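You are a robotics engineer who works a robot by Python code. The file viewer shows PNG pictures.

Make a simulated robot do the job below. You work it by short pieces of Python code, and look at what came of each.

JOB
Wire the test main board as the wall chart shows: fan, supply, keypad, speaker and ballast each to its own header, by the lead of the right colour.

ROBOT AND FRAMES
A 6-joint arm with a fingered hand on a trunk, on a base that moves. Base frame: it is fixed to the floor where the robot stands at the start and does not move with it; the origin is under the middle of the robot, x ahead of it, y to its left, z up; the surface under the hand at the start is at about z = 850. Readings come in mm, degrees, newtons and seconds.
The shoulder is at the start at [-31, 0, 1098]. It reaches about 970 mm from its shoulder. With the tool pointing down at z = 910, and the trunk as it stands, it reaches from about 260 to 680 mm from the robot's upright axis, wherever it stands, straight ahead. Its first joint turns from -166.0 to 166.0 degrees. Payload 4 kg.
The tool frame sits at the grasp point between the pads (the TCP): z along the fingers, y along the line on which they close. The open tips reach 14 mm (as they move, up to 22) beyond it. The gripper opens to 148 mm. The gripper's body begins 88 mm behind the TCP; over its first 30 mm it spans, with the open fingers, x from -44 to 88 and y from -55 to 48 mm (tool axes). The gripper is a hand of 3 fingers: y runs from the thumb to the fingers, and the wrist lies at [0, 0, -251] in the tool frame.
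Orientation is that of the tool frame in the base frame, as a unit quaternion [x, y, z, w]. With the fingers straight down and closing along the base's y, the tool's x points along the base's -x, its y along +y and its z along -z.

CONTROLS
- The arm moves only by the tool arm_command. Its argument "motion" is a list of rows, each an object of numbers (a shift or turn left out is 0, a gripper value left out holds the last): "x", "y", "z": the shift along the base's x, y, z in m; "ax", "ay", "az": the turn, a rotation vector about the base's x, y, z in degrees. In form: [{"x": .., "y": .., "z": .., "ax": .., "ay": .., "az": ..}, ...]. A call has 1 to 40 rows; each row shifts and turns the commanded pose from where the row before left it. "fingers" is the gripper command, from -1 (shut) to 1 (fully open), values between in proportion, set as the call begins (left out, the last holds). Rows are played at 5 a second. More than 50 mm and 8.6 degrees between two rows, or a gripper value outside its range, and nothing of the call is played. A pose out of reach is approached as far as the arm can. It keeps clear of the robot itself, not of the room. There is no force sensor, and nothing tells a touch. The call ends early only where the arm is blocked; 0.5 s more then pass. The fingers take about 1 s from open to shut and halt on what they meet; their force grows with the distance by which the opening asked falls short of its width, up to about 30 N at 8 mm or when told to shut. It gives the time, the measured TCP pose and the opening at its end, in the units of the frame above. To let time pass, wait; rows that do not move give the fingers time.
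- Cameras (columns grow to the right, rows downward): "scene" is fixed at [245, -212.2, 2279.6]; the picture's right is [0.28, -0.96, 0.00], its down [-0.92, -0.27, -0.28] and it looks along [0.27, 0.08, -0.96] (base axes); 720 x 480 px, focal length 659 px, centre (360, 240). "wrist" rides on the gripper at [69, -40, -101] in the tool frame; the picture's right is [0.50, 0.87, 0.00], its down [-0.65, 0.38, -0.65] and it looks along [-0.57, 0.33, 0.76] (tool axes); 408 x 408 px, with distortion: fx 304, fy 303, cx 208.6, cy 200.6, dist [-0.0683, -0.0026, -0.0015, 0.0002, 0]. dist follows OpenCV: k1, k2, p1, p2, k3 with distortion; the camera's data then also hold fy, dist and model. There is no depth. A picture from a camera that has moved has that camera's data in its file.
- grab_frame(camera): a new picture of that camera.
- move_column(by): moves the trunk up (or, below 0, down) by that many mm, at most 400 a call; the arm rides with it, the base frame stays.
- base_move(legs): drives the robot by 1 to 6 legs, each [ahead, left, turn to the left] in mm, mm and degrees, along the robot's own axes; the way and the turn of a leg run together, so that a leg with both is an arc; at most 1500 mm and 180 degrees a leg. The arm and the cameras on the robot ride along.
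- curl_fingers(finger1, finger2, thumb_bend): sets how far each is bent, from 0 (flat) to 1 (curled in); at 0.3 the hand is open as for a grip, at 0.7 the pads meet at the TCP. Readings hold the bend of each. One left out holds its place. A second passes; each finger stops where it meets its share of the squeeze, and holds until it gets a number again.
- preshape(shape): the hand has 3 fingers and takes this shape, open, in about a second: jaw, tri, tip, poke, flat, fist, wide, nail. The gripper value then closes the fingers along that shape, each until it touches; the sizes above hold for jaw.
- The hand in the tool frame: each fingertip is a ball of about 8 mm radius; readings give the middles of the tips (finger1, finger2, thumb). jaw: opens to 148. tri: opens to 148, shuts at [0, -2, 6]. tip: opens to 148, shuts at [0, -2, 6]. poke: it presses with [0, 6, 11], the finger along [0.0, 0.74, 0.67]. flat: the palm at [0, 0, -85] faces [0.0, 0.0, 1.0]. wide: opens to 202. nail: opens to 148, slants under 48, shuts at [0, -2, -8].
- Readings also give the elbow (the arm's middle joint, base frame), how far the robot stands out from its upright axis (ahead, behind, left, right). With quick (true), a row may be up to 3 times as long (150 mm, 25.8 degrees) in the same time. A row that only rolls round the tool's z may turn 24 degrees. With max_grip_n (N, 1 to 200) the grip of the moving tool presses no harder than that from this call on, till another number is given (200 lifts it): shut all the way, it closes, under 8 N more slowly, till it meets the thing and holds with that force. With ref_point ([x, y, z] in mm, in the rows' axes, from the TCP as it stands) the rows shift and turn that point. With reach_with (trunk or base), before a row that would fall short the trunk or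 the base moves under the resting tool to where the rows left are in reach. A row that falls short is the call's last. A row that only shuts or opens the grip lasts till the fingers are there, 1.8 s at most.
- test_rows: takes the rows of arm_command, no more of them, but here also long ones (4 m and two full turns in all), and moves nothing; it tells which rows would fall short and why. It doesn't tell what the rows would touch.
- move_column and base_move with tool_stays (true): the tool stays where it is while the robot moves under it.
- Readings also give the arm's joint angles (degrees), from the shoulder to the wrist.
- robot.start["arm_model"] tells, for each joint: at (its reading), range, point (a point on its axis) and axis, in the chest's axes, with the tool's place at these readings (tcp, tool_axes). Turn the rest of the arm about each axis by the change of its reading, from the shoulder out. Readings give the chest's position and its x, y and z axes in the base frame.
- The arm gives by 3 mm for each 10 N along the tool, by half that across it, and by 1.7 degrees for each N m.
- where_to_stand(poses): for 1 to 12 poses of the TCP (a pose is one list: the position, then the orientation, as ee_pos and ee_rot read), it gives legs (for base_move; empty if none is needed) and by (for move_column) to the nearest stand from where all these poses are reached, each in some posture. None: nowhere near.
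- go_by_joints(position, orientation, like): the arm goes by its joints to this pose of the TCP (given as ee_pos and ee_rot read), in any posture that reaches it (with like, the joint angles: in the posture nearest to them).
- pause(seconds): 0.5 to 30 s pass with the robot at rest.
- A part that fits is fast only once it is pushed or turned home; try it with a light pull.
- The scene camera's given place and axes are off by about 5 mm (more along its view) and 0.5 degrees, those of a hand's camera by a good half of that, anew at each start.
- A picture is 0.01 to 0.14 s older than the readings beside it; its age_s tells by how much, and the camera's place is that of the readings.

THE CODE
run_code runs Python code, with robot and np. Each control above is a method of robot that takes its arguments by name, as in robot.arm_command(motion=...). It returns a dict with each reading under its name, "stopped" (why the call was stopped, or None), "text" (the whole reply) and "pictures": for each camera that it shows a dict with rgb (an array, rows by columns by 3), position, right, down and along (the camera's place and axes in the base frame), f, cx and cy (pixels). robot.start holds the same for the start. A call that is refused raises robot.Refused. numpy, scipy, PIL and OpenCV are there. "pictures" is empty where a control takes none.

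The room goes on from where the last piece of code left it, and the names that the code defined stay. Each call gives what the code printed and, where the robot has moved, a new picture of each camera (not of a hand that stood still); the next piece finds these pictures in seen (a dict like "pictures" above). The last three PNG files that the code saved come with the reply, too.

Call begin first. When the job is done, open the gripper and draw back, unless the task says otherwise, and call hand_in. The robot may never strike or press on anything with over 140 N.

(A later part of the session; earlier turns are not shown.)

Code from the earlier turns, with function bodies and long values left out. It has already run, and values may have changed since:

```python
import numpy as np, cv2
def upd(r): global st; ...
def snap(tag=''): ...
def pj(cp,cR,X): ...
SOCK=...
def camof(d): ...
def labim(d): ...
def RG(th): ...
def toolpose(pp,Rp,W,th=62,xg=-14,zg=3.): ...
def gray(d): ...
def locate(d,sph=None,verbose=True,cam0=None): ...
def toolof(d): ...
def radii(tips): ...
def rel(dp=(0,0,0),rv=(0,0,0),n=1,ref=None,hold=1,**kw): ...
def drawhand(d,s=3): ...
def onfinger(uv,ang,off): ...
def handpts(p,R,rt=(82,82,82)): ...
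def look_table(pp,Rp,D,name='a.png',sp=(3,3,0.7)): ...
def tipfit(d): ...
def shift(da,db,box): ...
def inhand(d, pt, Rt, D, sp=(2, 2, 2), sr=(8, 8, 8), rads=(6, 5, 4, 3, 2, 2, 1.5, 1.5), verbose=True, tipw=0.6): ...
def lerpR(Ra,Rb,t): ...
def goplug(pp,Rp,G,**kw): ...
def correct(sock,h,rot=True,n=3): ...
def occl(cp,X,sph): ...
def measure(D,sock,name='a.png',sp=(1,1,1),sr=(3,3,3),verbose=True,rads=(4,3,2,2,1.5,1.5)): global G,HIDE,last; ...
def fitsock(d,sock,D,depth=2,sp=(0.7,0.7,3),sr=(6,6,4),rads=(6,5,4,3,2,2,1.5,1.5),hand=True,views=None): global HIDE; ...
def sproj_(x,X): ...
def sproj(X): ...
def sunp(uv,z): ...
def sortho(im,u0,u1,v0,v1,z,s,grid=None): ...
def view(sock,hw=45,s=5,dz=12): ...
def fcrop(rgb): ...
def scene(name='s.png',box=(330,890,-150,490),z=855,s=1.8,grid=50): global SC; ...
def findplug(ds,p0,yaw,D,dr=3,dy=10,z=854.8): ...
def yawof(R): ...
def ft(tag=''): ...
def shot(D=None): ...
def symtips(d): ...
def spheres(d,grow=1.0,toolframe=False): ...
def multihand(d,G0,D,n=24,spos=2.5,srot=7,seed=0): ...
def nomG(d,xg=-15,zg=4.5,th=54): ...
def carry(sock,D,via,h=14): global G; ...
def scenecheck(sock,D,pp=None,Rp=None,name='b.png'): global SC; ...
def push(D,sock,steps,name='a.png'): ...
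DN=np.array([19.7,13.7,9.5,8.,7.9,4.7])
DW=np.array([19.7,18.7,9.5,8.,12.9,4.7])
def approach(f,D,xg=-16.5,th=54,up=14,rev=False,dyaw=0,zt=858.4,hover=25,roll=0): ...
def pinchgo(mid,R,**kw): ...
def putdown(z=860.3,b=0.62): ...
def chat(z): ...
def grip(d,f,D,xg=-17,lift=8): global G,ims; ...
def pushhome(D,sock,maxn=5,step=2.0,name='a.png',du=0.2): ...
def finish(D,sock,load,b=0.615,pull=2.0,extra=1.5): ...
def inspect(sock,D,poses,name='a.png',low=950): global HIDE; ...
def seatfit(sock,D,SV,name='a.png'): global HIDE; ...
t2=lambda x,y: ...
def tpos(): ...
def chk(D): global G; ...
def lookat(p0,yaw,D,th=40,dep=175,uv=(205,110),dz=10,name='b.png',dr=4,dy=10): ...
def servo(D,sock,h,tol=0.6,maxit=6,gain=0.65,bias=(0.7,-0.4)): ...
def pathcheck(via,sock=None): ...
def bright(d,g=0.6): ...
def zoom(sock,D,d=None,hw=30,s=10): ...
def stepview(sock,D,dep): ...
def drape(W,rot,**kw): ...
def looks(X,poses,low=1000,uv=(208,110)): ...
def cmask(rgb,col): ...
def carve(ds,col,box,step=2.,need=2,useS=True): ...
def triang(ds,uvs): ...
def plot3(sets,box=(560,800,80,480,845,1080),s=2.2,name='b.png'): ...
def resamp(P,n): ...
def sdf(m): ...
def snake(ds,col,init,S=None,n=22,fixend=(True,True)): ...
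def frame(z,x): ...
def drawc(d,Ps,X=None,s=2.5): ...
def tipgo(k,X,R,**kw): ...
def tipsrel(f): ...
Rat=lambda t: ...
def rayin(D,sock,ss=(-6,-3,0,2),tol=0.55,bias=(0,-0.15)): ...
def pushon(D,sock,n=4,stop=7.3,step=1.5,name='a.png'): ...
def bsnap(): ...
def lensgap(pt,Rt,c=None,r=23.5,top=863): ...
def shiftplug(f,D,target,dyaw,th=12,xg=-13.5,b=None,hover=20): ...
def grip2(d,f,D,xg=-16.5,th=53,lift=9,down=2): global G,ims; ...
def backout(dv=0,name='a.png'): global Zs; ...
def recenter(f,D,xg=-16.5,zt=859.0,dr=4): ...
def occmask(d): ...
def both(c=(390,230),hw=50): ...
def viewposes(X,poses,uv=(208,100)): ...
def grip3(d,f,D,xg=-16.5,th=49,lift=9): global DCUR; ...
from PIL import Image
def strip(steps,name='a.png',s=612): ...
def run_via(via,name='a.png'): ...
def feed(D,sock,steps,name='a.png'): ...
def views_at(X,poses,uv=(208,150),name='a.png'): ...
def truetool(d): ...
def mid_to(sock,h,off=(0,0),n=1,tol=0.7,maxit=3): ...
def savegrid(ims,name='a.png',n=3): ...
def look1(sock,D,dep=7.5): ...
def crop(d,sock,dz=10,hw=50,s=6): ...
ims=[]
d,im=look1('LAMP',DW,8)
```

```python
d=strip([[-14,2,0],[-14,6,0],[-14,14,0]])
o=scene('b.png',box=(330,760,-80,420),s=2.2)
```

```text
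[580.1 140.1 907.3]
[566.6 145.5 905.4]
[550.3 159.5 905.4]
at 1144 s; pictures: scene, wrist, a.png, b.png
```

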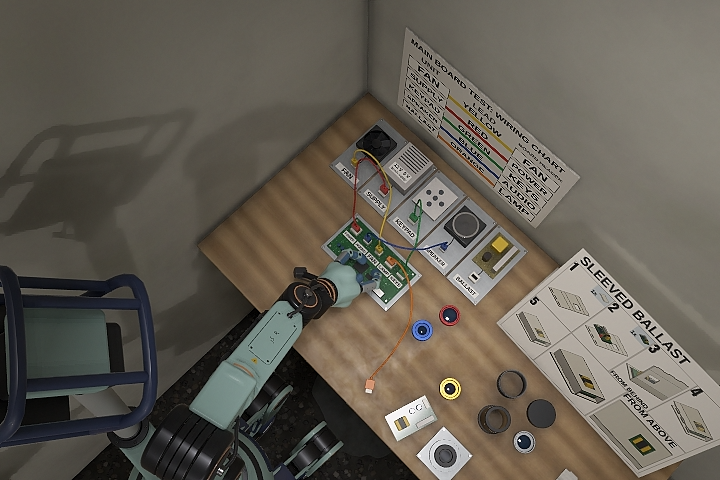

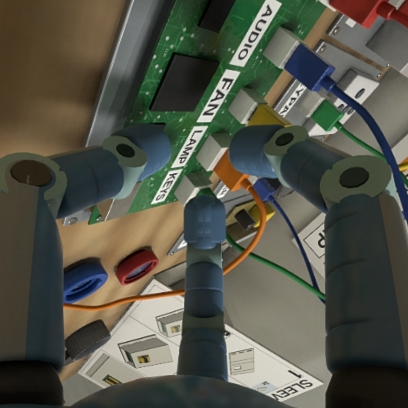

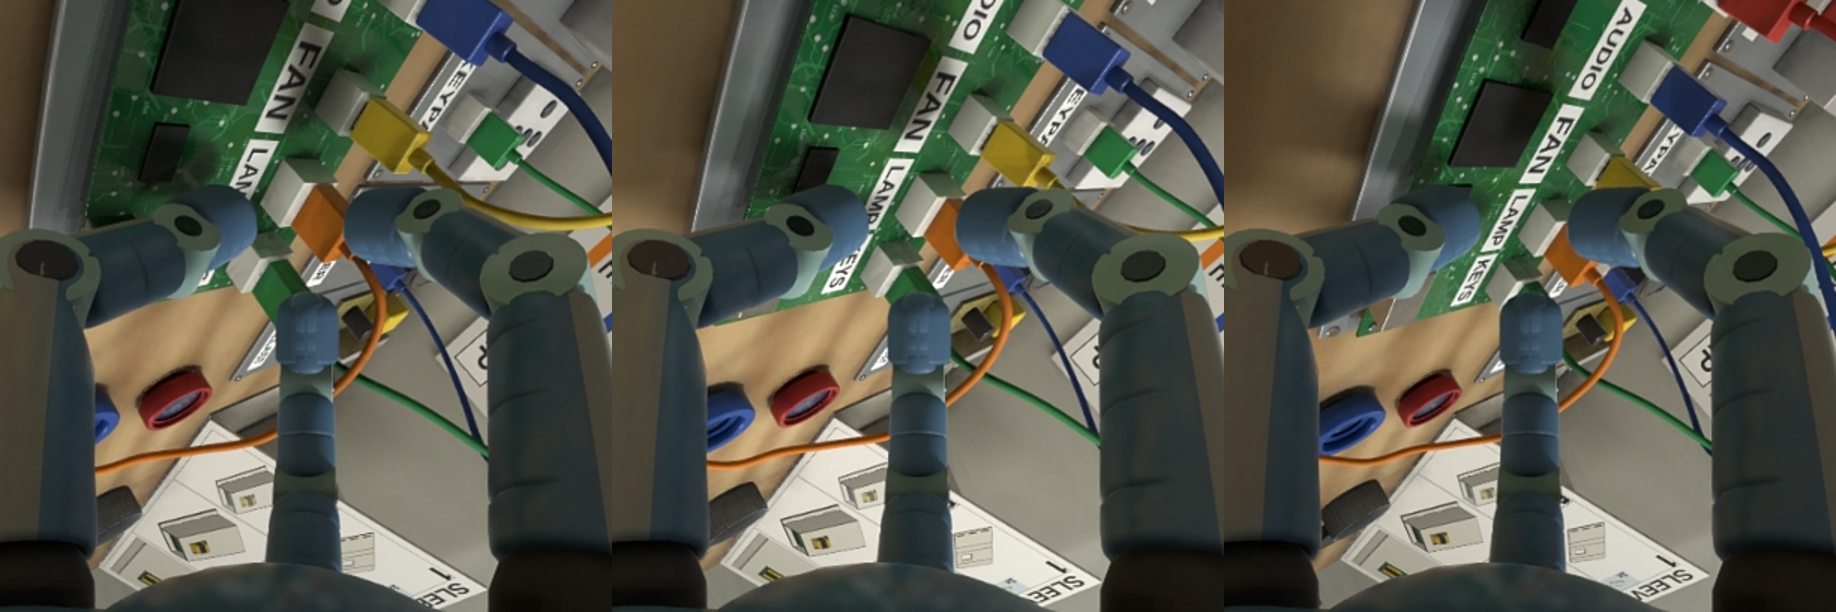

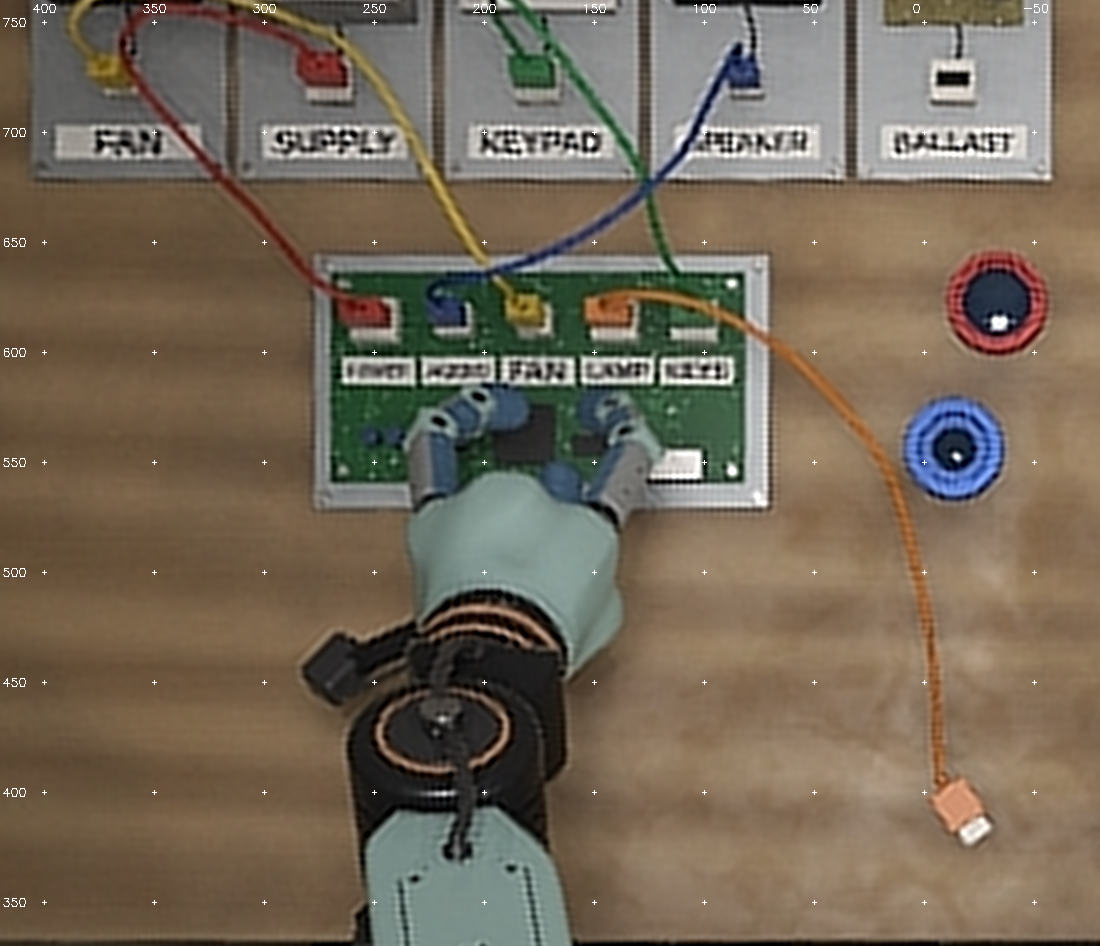

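```python
def curl(b):
    upd(robot.curl_fingers(finger1=b,finger2=b))
ims=[]
d=mid_to('FAN',29.5,off=(-35,0),maxit=1); d,im=look1('FAN',DN,7); ims.append(im)
d=mid_to('FAN',29.5,off=(1.5,0.5)); d,im=look1('FAN',DN,7); ims.append(im); ft()
curl(0.70); d,im=look1('FAN',DN,7.5); ims.append(im); ft()
savegrid(ims)
```

```text
err [15.4 14.9  3. ] nloc 111
  tips-sock [[-30.5, 20.1, 35.8], [-32.3, -17.1, 35.5]] tool z 909.6
fit: n 30 score 25.4 med 0.15 sd [0.57, 0.37, 0.66, 2.22, 3.55, 1.94]
FAN nose-socket [0.04, -0.01, -6.78] lean [-1.8, 4.8, 1.4] tips [[-32.5, -19.6, 33.5], [-30.8, 17.5, 36.2], [-6.4, -3.7, 58.8]]
 err [36.1 -1.  -0.7] nloc 78
 err [-0.7  0.4  0.3] nloc 76
 err [-0.5  0.4  0.1] nloc 79
  tips-sock [[5.6, 19.4, 34.1], [4.3, -18.6, 34.6]] tool z 908.7
fit: n 48 score 32.7 med 0.19 sd [0.35, 0.27, 0.44, 1.0, 1.32, 1.42]
FAN nose-socket [-0.04, -0.19, -7.04] lean [-3.7, 1.8, 0.4] tips [[-34.5, -16.9, -4.5], [-32.5, 21.0, -2.9], [-10.0, -0.5, 21.3]]
 tips [[19.5, 10.0, 5.8], [-18.5, 10.7, 5.9]] sep 38.0 [0.63, 0.63, 0.62] z 909.6
  tips-sock [[2.5, 9.1, 29.9], [2.5, -8.8, 29.8]] tool z 908.8
fit: n 31 score 26.2 med 0.15 sd [0.41, 0.31, 0.58, 1.71, 2.02, 1.45]
FAN nose-socket [-0.06, -0.2, -8.06] lean [2.4, 6.4, 1.5] tips [[-29.6, -10.9, 1.4], [-30.2, 6.9, 1.9], [-9.3, -2.8, 22.5]]
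 tips [[9.1, 5.0, 7.1], [-8.7, 5.5, 7.8]] sep 17.8 [0.69, 0.69, 0.62] z 909.7
at 1149 s; pictures: scene, wrist, a.png
```

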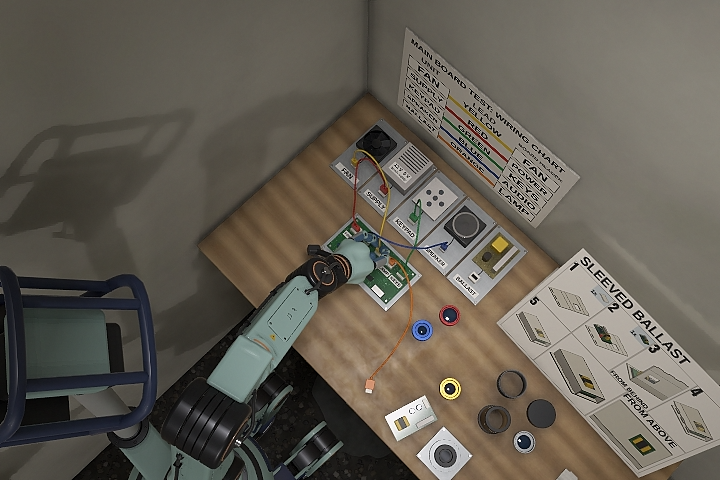

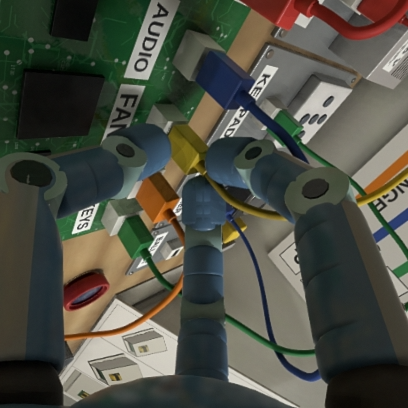

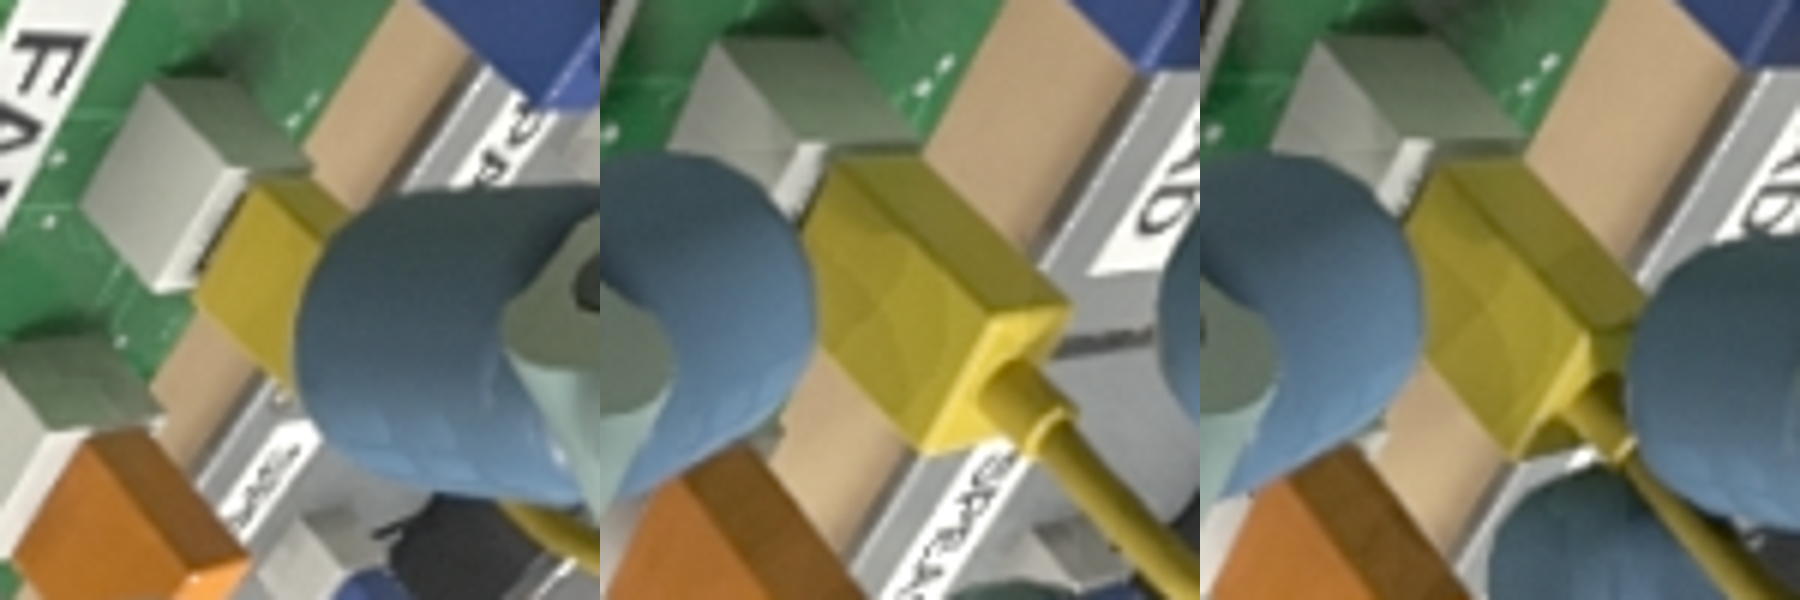

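```python
ims=[]
for i in range(3):
    rel([-0.3,0,-2]); d,im=look1('FAN',DN,8); ims.append(im); ft()
savegrid(ims)
```

```text
tips-sock [[1.0, 9.3, 28.6], [0.2, -5.9, 28.9]] tool z 907.6
fit: n 29 score 23.0 med 0.23 sd [0.47, 0.36, 1.07, 2.3, 2.76, 1.37]
FAN nose-socket [-0.06, -0.2, -8.44] lean [0.9, 5.4, 1.9] tips [[-28.8, -10.1, 2.1], [-29.3, 5.1, 3.4], [-8.8, -3.9, 23.5]]
 tips [[7.9, 4.9, 7.2], [-7.3, 5.0, 7.0]] sep 15.2 [0.69, 0.69, 0.62] z 908.2
  tips-sock [[1.2, 9.8, 28.0], [-0.8, -7.0, 28.2]] tool z 906.5
fit: n 28 score 21.7 med 0.2 sd [0.47, 0.36, 1.03, 2.29, 2.75, 1.44]
FAN nose-socket [-0.05, -0.18, -9.02] lean [0.1, 4.6, 1.8] tips [[-29.0, -10.0, 1.4], [-29.1, 6.6, 3.9], [-8.6, -3.4, 23.4]]
 tips [[8.5, 5.5, 7.1], [-8.3, 4.8, 6.2]] sep 16.8 [0.69, 0.69, 0.62] z 906.4
  tips-sock [[-0.0, 7.8, 26.1], [-1.3, -7.0, 27.2]] tool z 905.4
fit: n 24 score 20.3 med 0.11 sd [0.52, 0.37, 1.23, 2.64, 3.05, 1.46]
FAN nose-socket [-0.04, -0.12, -8.39] lean [1.2, 2.9, 1.7] tips [[-26.3, -8.7, 1.5], [-27.6, 6.1, 3.3], [-7.4, -3.6, 23.4]]
 tips [[6.6, 4.5, 7.3], [-8.3, 4.8, 6.2]] sep 14.9 [0.69, 0.69, 0.62] z 906.1
at 1151 s; pictures: scene, wrist, a.png
```

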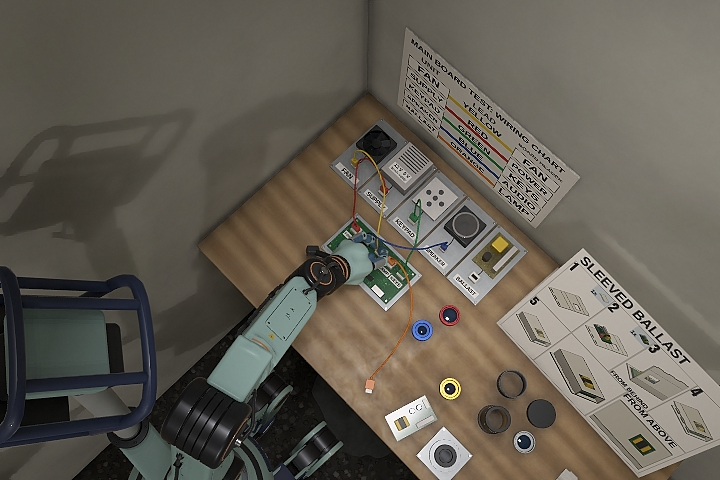

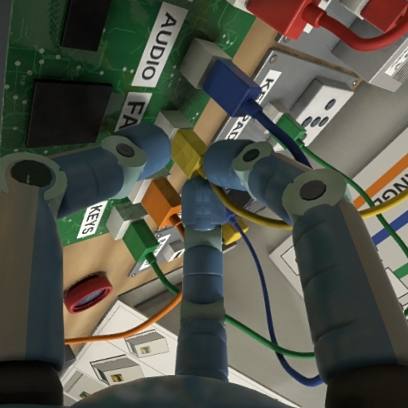

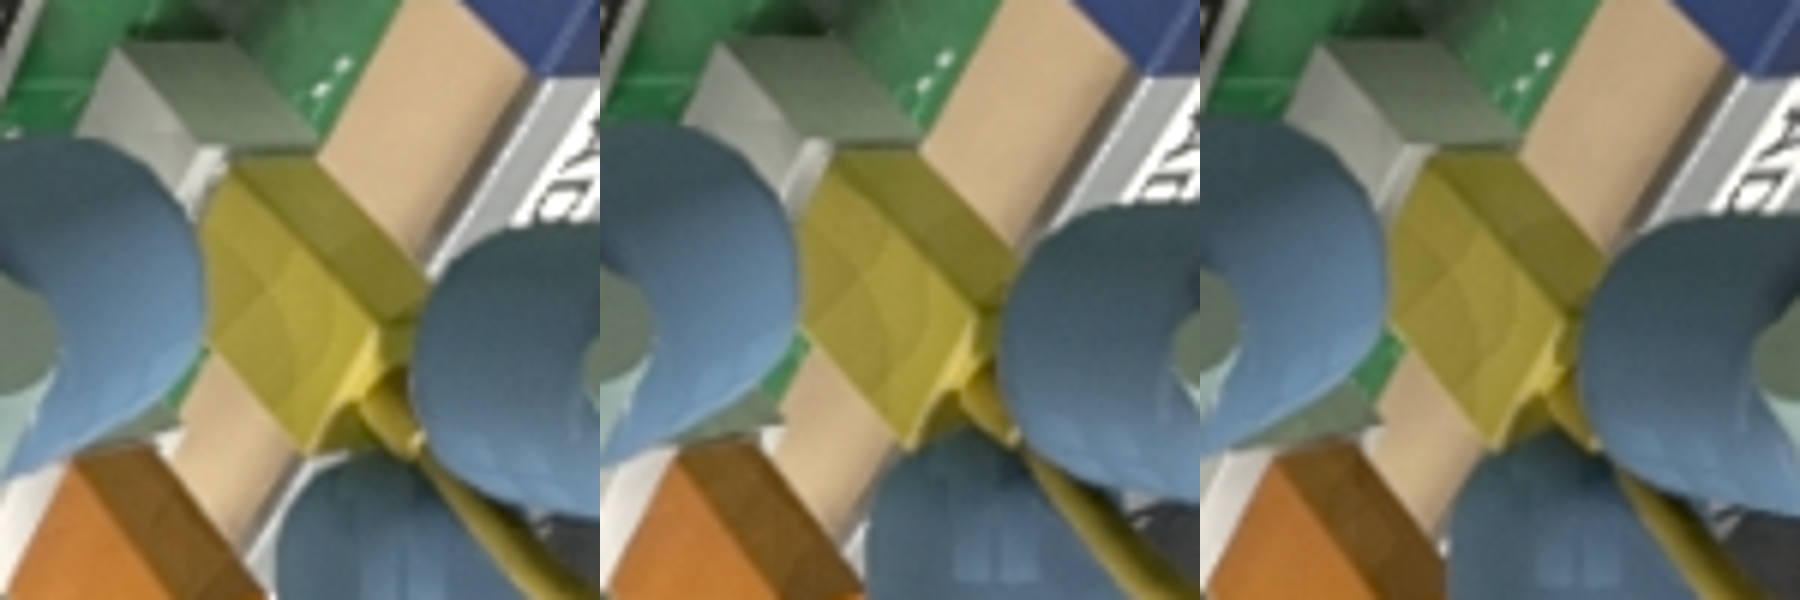

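```python
ims=[]
rel([0,0,-2]); d,im=look1('FAN',DN,8.5); ims.append(im); ft()
rel([0,0,4.5],n=2); curl(0.635); d,im=look1('FAN',DN,8); ims.append(im); ft()
rel([-8,0,1]); d,im=look1('FAN',DN,8); ims.append(im); ft()
fitsock(d,'AUDIO',DN,depth=8,hand=False); fitsock(d,'LAMP',DW,depth=8,hand=False); fitsock(d,'KEYS',DN,depth=8,hand=False)
ims+= [crop(d,'AUDIO'),crop(d,'LAMP'),crop(d,'KEYS')]
savegrid(ims)
```

```text
tips-sock [[0.3, 7.7, 27.0], [-0.8, -6.9, 25.9]] tool z 905.4
fit: n 26 score 22.0 med 0.14 sd [0.51, 0.37, 1.23, 2.54, 3.1, 1.39]
FAN nose-socket [-0.01, -0.08, -8.24] lean [1.8, 3.1, 2.1] tips [[-26.9, -8.9, 1.3], [-26.3, 5.6, 2.8], [-7.1, -2.6, 24.2]]
 tips [[7.8, 5.9, 7.3], [-6.8, 4.9, 7.9]] sep 14.6 [0.69, 0.69, 0.62] z 905.8
  tips-sock [[2.3, 17.9, 31.0], [1.3, -17.7, 30.5]] tool z 905.9
fit: n 47 score 33.9 med 0.15 sd [0.36, 0.27, 0.49, 1.11, 1.44, 1.35]
FAN nose-socket [0.09, 0.05, -8.09] lean [-0.3, -3.9, 0.6] tips [[-30.9, -17.6, -5.1], [-30.3, 18.0, -3.6], [-10.4, -2.4, 22.4]]
 tips [[17.0, 9.5, 5.7], [-18.6, 9.6, 6.7]] sep 35.6 [0.64, 0.63, 0.62] z 906.0
  tips-sock [[-5.2, 19.1, 33.0], [-6.8, -17.3, 32.1]] tool z 907.5
fit: n 53 score 40.2 med 0.19 sd [0.35, 0.27, 0.47, 1.09, 1.47, 1.19]
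FAN nose-socket [0.18, 0.09, -8.32] lean [0.2, -3.5, 0.1] tips [[-33.5, -19.2, 2.8], [-32.8, 17.3, 4.6], [-12.6, -2.7, 30.6]]
 tips [[17.9, 10.2, 5.8], [-18.6, 9.6, 6.7]] sep 36.5 [0.63, 0.63, 0.62] z 907.5
fit: n 45 score 40.8 med 0.09 sd [0.38, 0.18, 0.38, 0.84, 1.55, 1.07]
AUDIO nose-socket [-0.01, 0.01, -8.76] lean [-0.8, 5.8, -1.6] tips [[-32.9, 17.7, 8.8], [-31.3, 54.1, 9.4], [-7.5, 34.5, 32.4]]
fit: n 44 score 37.0 med 0.18 sd [0.33, 0.33, 0.37, 1.45, 1.25, 0.99]
LAMP nose-socket [0.07, -0.02, -8.39] lean [-1.1, -0.3, 2.3] tips [[-34.5, -54.6, 2.9], [-32.8, -18.3, 6.1], [-11.6, -39.6, 30.1]]
fit: n 33 score 21.9 med 0.28 sd [0.42, 0.48, 0.75, 2.57, 2.28, 2.2]
KEYS nose-socket [0.27, 0.22, -7.61] lean [-1.5, -0.8, -1.0] tips [[-35.1, -89.9, 6.6], [-33.2, -53.4, 7.6], [-12.4, -73.5, 33.0]]
at 1155 s; pictures: scene, wrist, a.png
```

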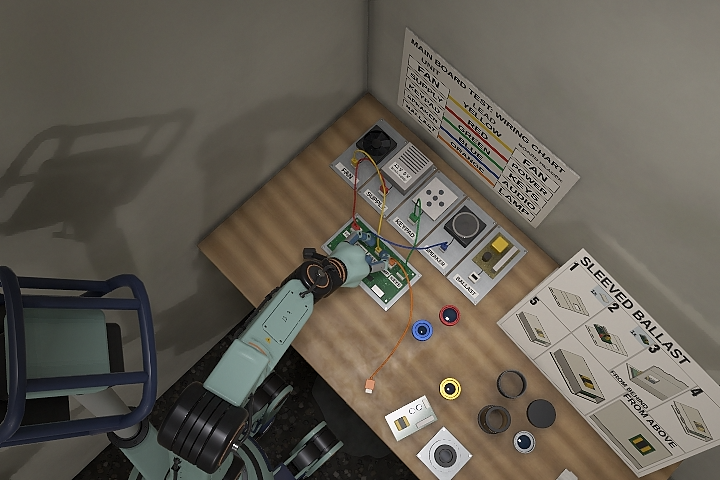

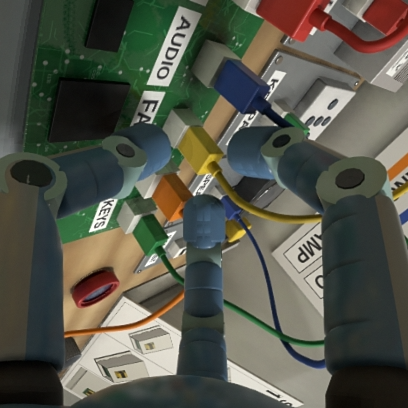

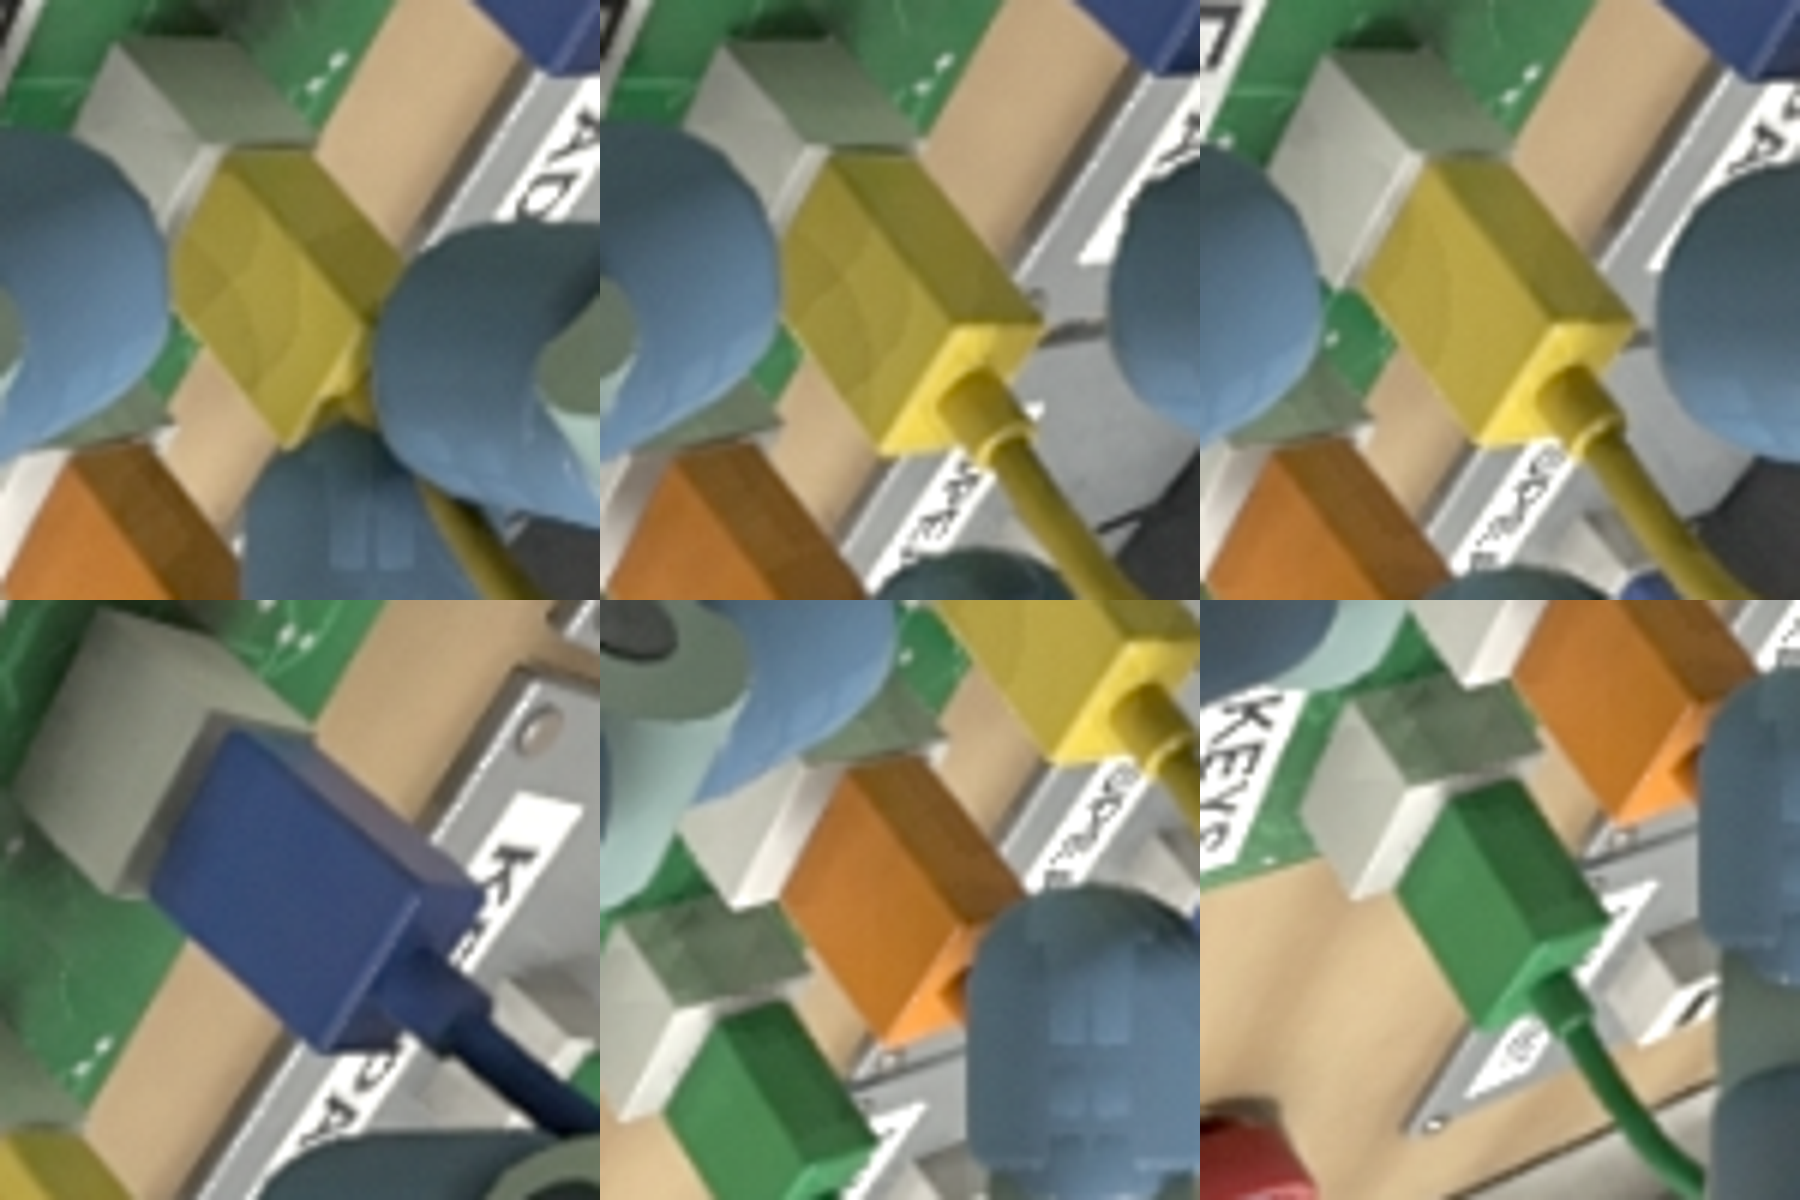

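```python
rel([-15,0,0],n=2); rel([-20,0,0],n=2)
ims=[]
d=mid_to('AUDIO',29.5,off=(-42,0),maxit=1); d=snap(); truetool(d); fitsock(d,'POWER',DW,depth=8,hand=False); fitsock(d,'FAN',DN,depth=8,hand=False); ims.append(crop(d,'POWER'))
d=mid_to('POWER',29.5,off=(-35,0),maxit=1); d,im=look1('POWER',DW,8); ims.append(im)
d=mid_to('POWER',29.5,off=(-8,0),maxit=1); d,im=look1('POWER',DW,8); ims.append(im); ft()
savegrid(ims)
```

```text
err [ 1.4 35.2  2.4] nloc 106
fit: n 56 score 48.8 med 0.12 sd [0.38, 0.16, 0.31, 0.67, 1.25, 1.17]
POWER nose-socket [0.09, 0.04, -7.96] lean [-3.1, -0.9, -1.5] tips [[-33.3, 22.3, 36.7], [-30.5, 58.7, 37.5], [-10.2, 38.3, 63.1]]
fit: n 34 score 28.5 med 0.14 sd [0.48, 0.36, 0.73, 1.92, 2.64, 1.8]
FAN nose-socket [0.09, 0.07, -7.71] lean [-0.9, -4.5, 0.2] tips [[-37.2, -52.3, 34.2], [-35.8, -15.8, 36.0], [-16.4, -36.2, 62.3]]
 err [ 6.5 36.9  0.5] nloc 138
  tips-sock [[-31.6, 17.8, 35.0], [-33.2, -18.7, 34.1]] tool z 909.4
fit: n 19 score 14.3 med 0.23 sd [0.66, 0.39, 2.94, 2.71, 4.25, 3.36]
POWER nose-socket [0.06, 0.02, -8.23] lean [-1.3, 3.3, 1.5] tips [[-33.8, -17.7, 33.7], [-31.9, 18.7, 36.2], [-9.3, -2.4, 59.2]]
 err [27.3 -0.  -0.7] nloc 105
  tips-sock [[-3.9, 18.2, 33.9], [-5.5, -18.3, 33.0]] tool z 908.3
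fit: n 51 score 36.3 med 0.32 sd [0.34, 0.27, 0.39, 0.89, 1.32, 1.25]
POWER nose-socket [0.2, 0.03, -8.34] lean [-1.9, 0.2, 2.2] tips [[-34.8, -16.9, 3.5], [-32.7, 19.5, 6.6], [-11.6, -2.2, 30.5]]
 tips [[17.9, 10.2, 5.8], [-18.6, 9.6, 6.7]] sep 36.5 [0.63, 0.63, 0.62] z 909.0
at 1161 s; pictures: scene, wrist, a.png
```

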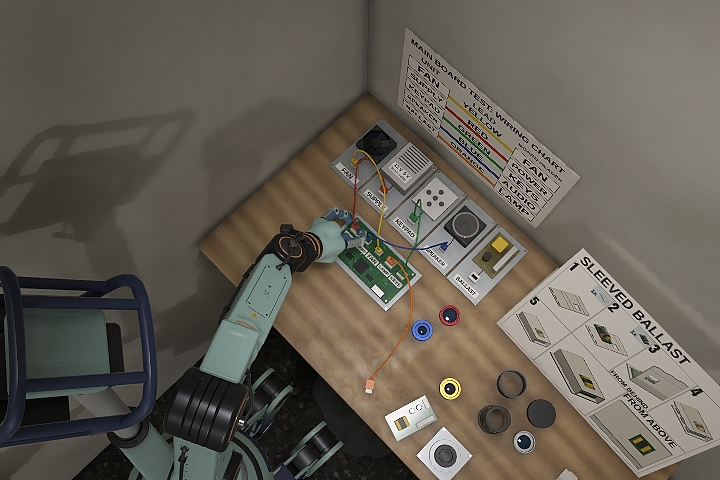

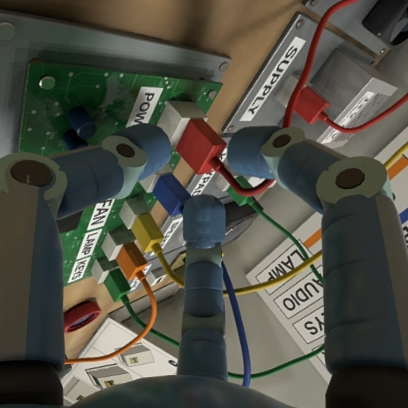

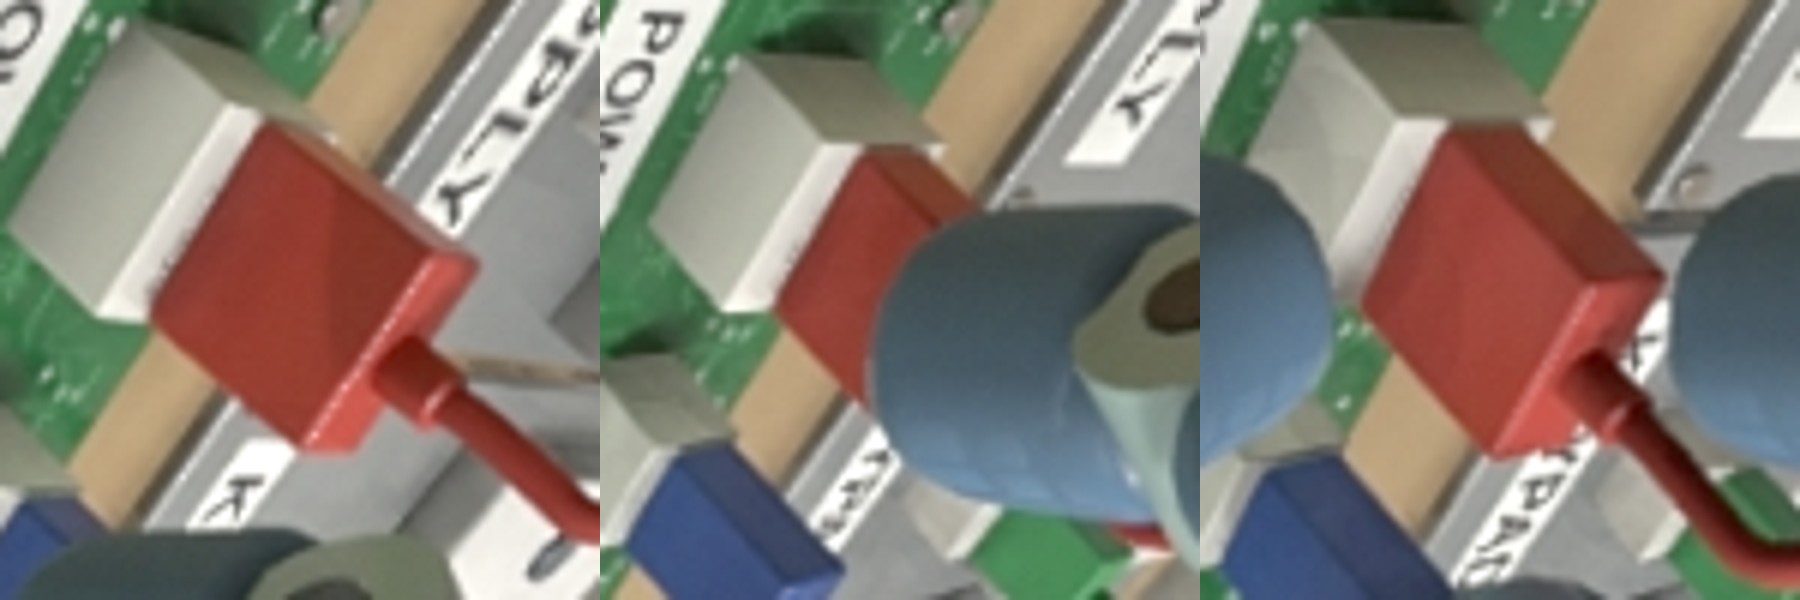

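```python
def toppress(sock,D,off=(1.2,0),n=3,back=8):
    ims=[]
    d=mid_to(sock,29.5,off=off)
    curl(0.70); d,im=look1(sock,D,8); ims.append(im); ft()
    for i in range(n):
        rel([-0.2,0,-2]); d,im=look1(sock,D,8.5); ft()
        if i>=n-2: ims.append(im)
    rel([0,0,1.2*n],n=2); curl(0.635); d,im=look1(sock,D,8.3); ims.append(im)
    rel([-back,0,1]); d,im=look1(sock,D,8.3); ims.append(im); ft()
    savegrid(ims)
    return d
d=toppress('POWER',DW,off=(1.0,0.5),n=3)
```

```text
err [8.6 0.1 0.4] nloc 112
 err [-0.7 -1.2  0. ] nloc 102
 err [ 0.  -0.3  0.1] nloc 103
  tips-sock [[1.2, 9.2, 30.1], [0.7, -8.2, 29.7]] tool z 908.7
fit: n 30 score 27.0 med 0.11 sd [0.38, 0.29, 0.68, 1.48, 1.87, 1.43]
POWER nose-socket [0.03, -0.03, -8.61] lean [1.4, 3.1, 2.3] tips [[-30.5, -10.2, 0.5], [-30.4, 7.2, 1.7], [-11.0, -3.4, 22.4]]
 tips [[8.4, 4.9, 6.6], [-9.0, 4.8, 7.2]] sep 17.4 [0.69, 0.69, 0.62] z 909.4
  tips-sock [[0.9, 8.9, 29.5], [0.8, -7.6, 29.1]] tool z 908.1
fit: n 30 score 27.4 med 0.12 sd [0.39, 0.3, 0.72, 1.56, 1.98, 1.47]
POWER nose-socket [0.0, -0.06, -8.73] lean [0.7, 3.3, 2.2] tips [[-30.1, -9.4, 1.0], [-29.9, 7.1, 1.7], [-10.4, -2.9, 22.7]]
 tips [[8.4, 4.9, 6.6], [-8.1, 5.1, 7.4]] sep 16.5 [0.69, 0.69, 0.62] z 908.1
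  tips-sock [[0.2, 8.3, 29.5], [-0.7, -7.8, 29.8]] tool z 908.0
fit: n 32 score 28.8 med 0.12 sd [0.37, 0.28, 0.58, 1.35, 1.7, 1.41]
POWER nose-socket [0.02, -0.02, -8.8] lean [1.0, 1.5, 2.0] tips [[-30.1, -9.0, 0.5], [-30.7, 7.0, 2.0], [-11.1, -2.3, 22.8]]
 tips [[8.4, 4.9, 6.6], [-7.7, 5.0, 6.3]] sep 16.1 [0.69, 0.69, 0.62] z 908.6
  tips-sock [[0.7, 9.2, 27.1], [0.9, -8.3, 27.5]] tool z 905.6
fit: n 34 score 30.6 med 0.11 sd [0.41, 0.31, 0.83, 1.79, 2.18, 1.0]
POWER nose-socket [0.1, 0.05, -8.95] lean [1.8, 3.3, 1.6] tips [[-27.8, -10.3, 1.2], [-28.7, 7.2, 1.5], [-8.0, -3.0, 24.0]]
 tips [[8.7, 5.8, 7.4], [-8.8, 6.8, 7.9]] sep 17.5 [0.68, 0.68, 0.62] z 904.8
  tips-sock [[2.7, 19.3, 30.3], [0.9, -18.6, 30.5]] tool z 905.4
fit: n 55 score 40.2 med 0.26 sd [0.32, 0.26, 0.33, 0.79, 1.08, 0.99]
POWER nose-socket [0.18, 0.03, -8.31] lean [-0.3, -2.0, 1.5] tips [[-30.6, -19.0, -4.4], [-30.7, 18.8, -1.6], [-9.5, -2.5, 22.9]]
  tips-sock [[-4.9, 18.9, 31.5], [-7.6, -17.1, 31.1]] tool z 905.8
fit: n 54 score 39.6 med 0.28 sd [0.33, 0.26, 0.33, 0.82, 1.07, 0.96]
POWER nose-socket [0.22, 0.08, -8.45] lean [-0.3, -1.9, 2.0] tips [[-32.2, -18.8, 3.1], [-31.8, 17.1, 7.1], [-10.2, -2.7, 31.2]]
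 tips [[18.6, 10.5, 5.8], [-17.5, 9.5, 5.6]] sep 36.1 [0.63, 0.63, 0.62] z 905.4
at 1168 s; pictures: scene, wrist, a.png
```

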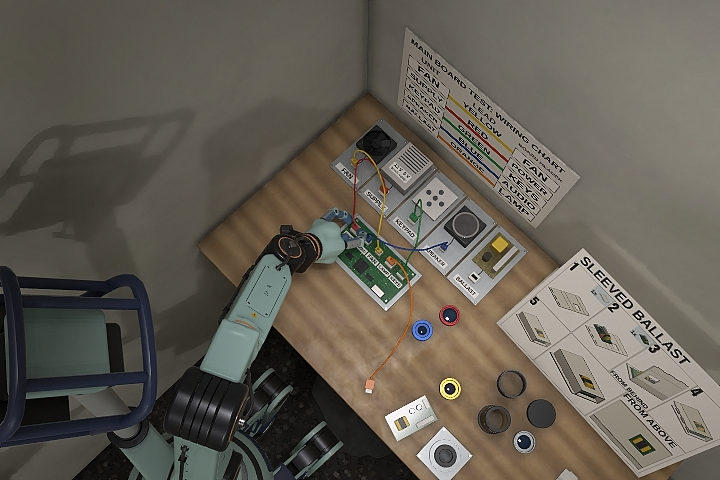

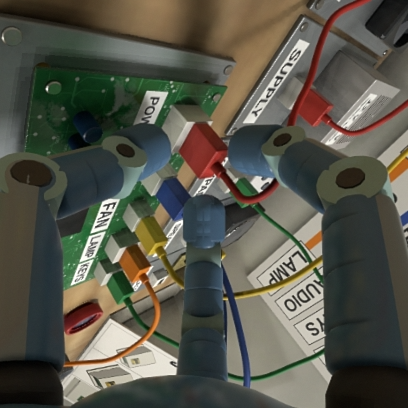

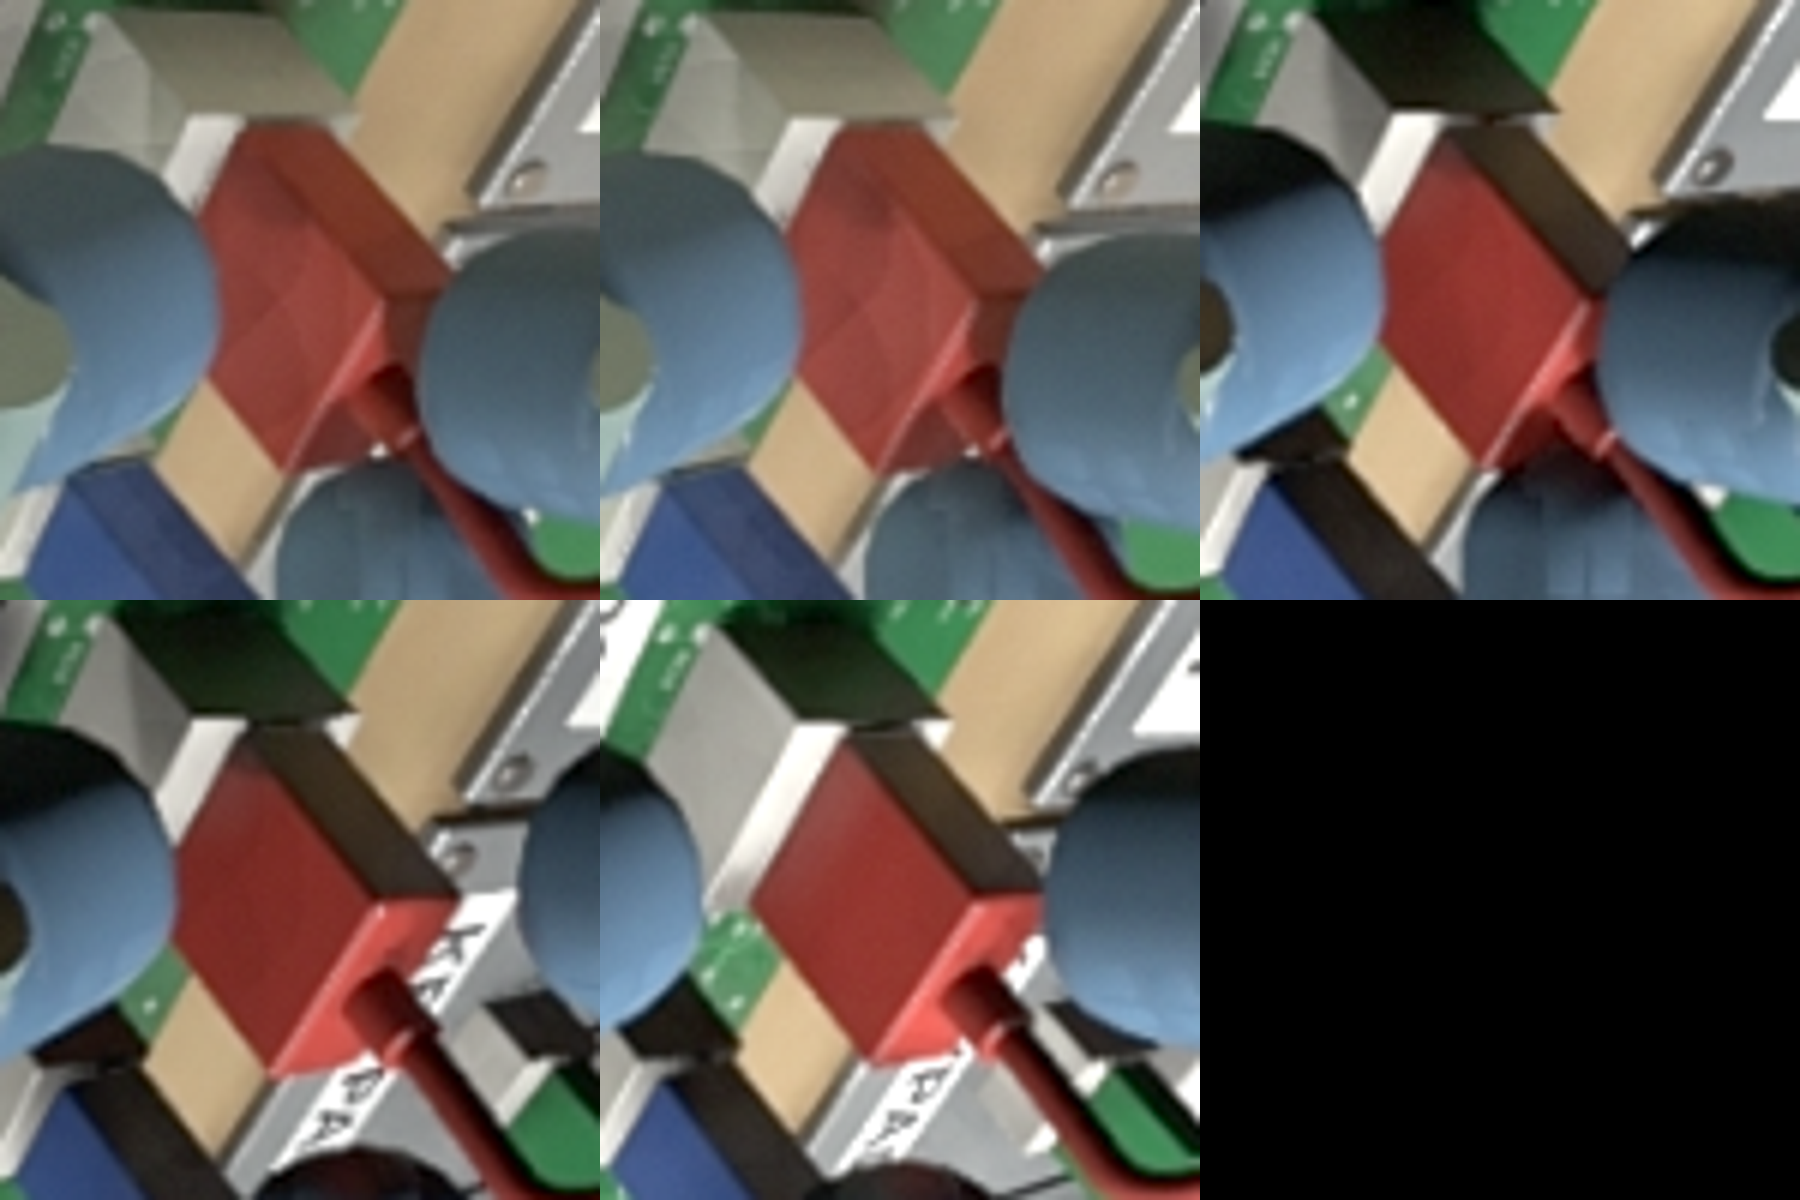

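```python
rel([-15,0,0],n=2); rel([-17,0,1],n=2)
d=mid_to('AUDIO',29.5,off=(-38,0),maxit=1)
d=mid_to('AUDIO',29.5,off=(-8,0),maxit=1); d,im0=look1('AUDIO',DN,8)
d=toppress('AUDIO',DN,off=(1.2,0),n=3)
savegrid([im0],name='b.png',n=1)
```

```text
err [  1.8 -35.3   0.9] nloc 120
 err [29.8 -1.  -1.6] nloc 123
  tips-sock [[-4.1, 16.6, 33.8], [-5.1, -20.3, 33.6]] tool z 908.0
fit: n 48 score 30.5 med 0.35 sd [0.38, 0.28, 0.45, 1.1, 1.62, 1.59]
AUDIO nose-socket [0.14, 0.0, -8.14] lean [1.7, 1.2, 1.8] tips [[-33.3, -18.0, 4.6], [-34.2, 18.9, 6.8], [-10.4, -1.0, 31.4]]
 err [9.3 1.8 0.8] nloc 112
 err [ 0.8 -0.4  1. ] nloc 118
 err [-0.2  0.4  0.5] nloc 123
  tips-sock [[2.0, 9.2, 29.2], [0.9, -9.6, 29.9]] tool z 908.2
fit: n 32 score 27.4 med 0.17 sd [0.38, 0.28, 0.45, 1.44, 1.58, 1.89]
AUDIO nose-socket [-0.01, -0.13, -8.9] lean [3.1, 5.9, 2.6] tips [[-29.6, -11.4, 1.4], [-31.1, 7.4, 3.4], [-9.7, -3.0, 22.9]]
 tips [[9.6, 4.9, 7.1], [-9.3, 5.2, 6.6]] sep 18.9 [0.69, 0.68, 0.62] z 908.0
  tips-sock [[2.0, 9.2, 28.7], [1.0, -9.7, 29.3]] tool z 907.6
fit: n 31 score 25.9 med 0.18 sd [0.39, 0.29, 0.45, 1.55, 1.68, 1.96]
AUDIO nose-socket [0.01, -0.11, -8.93] lean [3.1, 5.8, 2.7] tips [[-29.1, -11.3, 1.3], [-30.6, 7.4, 3.3], [-9.1, -3.0, 22.8]]
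 tips [[9.6, 4.9, 7.1], [-9.3, 5.2, 6.6]] sep 18.9 [0.69, 0.68, 0.62] z 907.7
  tips-sock [[2.5, 6.9, 27.2], [0.7, -9.6, 27.9]] tool z 906.2
fit: n 28 score 23.7 med 0.2 sd [0.45, 0.33, 0.86, 2.15, 2.48, 1.9]
AUDIO nose-socket [0.01, -0.12, -8.86] lean [3.0, 5.6, 2.8] tips [[-27.7, -8.8, 0.6], [-29.1, 7.5, 3.4], [-7.7, -3.0, 22.9]]
 tips [[7.3, 5.5, 7.8], [-9.3, 5.2, 6.6]] sep 16.6 [0.69, 0.68, 0.62] z 906.5
  tips-sock [[0.5, 7.3, 27.2], [-0.7, -7.5, 26.2]] tool z 905.4
fit: n 22 score 17.9 med 0.19 sd [0.51, 0.36, 1.24, 2.59, 2.87, 2.15]
AUDIO nose-socket [0.02, -0.07, -9.34] lean [2.7, 3.1, 3.1] tips [[-28.2, -9.1, 1.0], [-27.7, 5.6, 3.0], [-8.3, -3.1, 22.5]]
 tips [[7.5, 4.9, 6.0], [-7.3, 3.8, 6.5]] sep 14.8 [0.69, 0.69, 0.62] z 905.6
  tips-sock [[5.4, 19.5, 33.9], [3.0, -16.7, 33.0]] tool z 908.0
fit: n 41 score 27.8 med 0.22 sd [0.37, 0.28, 0.49, 1.17, 1.5, 2.38]
AUDIO nose-socket [0.05, -0.04, -8.07] lean [-1.9, -1.0, 0.1] tips [[-34.5, -18.1, -6.1], [-32.4, 18.0, -3.6], [-11.5, -2.2, 21.4]]
  tips-sock [[-2.9, 19.5, 34.8], [-5.3, -16.7, 33.8]] tool z 908.9
fit: n 48 score 30.8 med 0.35 sd [0.37, 0.28, 0.48, 1.16, 1.59, 1.74]
AUDIO nose-socket [0.14, -0.01, -8.37] lean [-1.4, -0.3, 1.7] tips [[-35.6, -18.5, 2.2], [-33.8, 17.5, 5.7], [-12.4, -3.2, 29.9]]
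 tips [[18.1, 10.9, 6.0], [-18.1, 9.7, 6.4]] sep 36.2 [0.63, 0.63, 0.62] z 909.2
at 1181 s; pictures: scene, wrist, a.png, b.png
```

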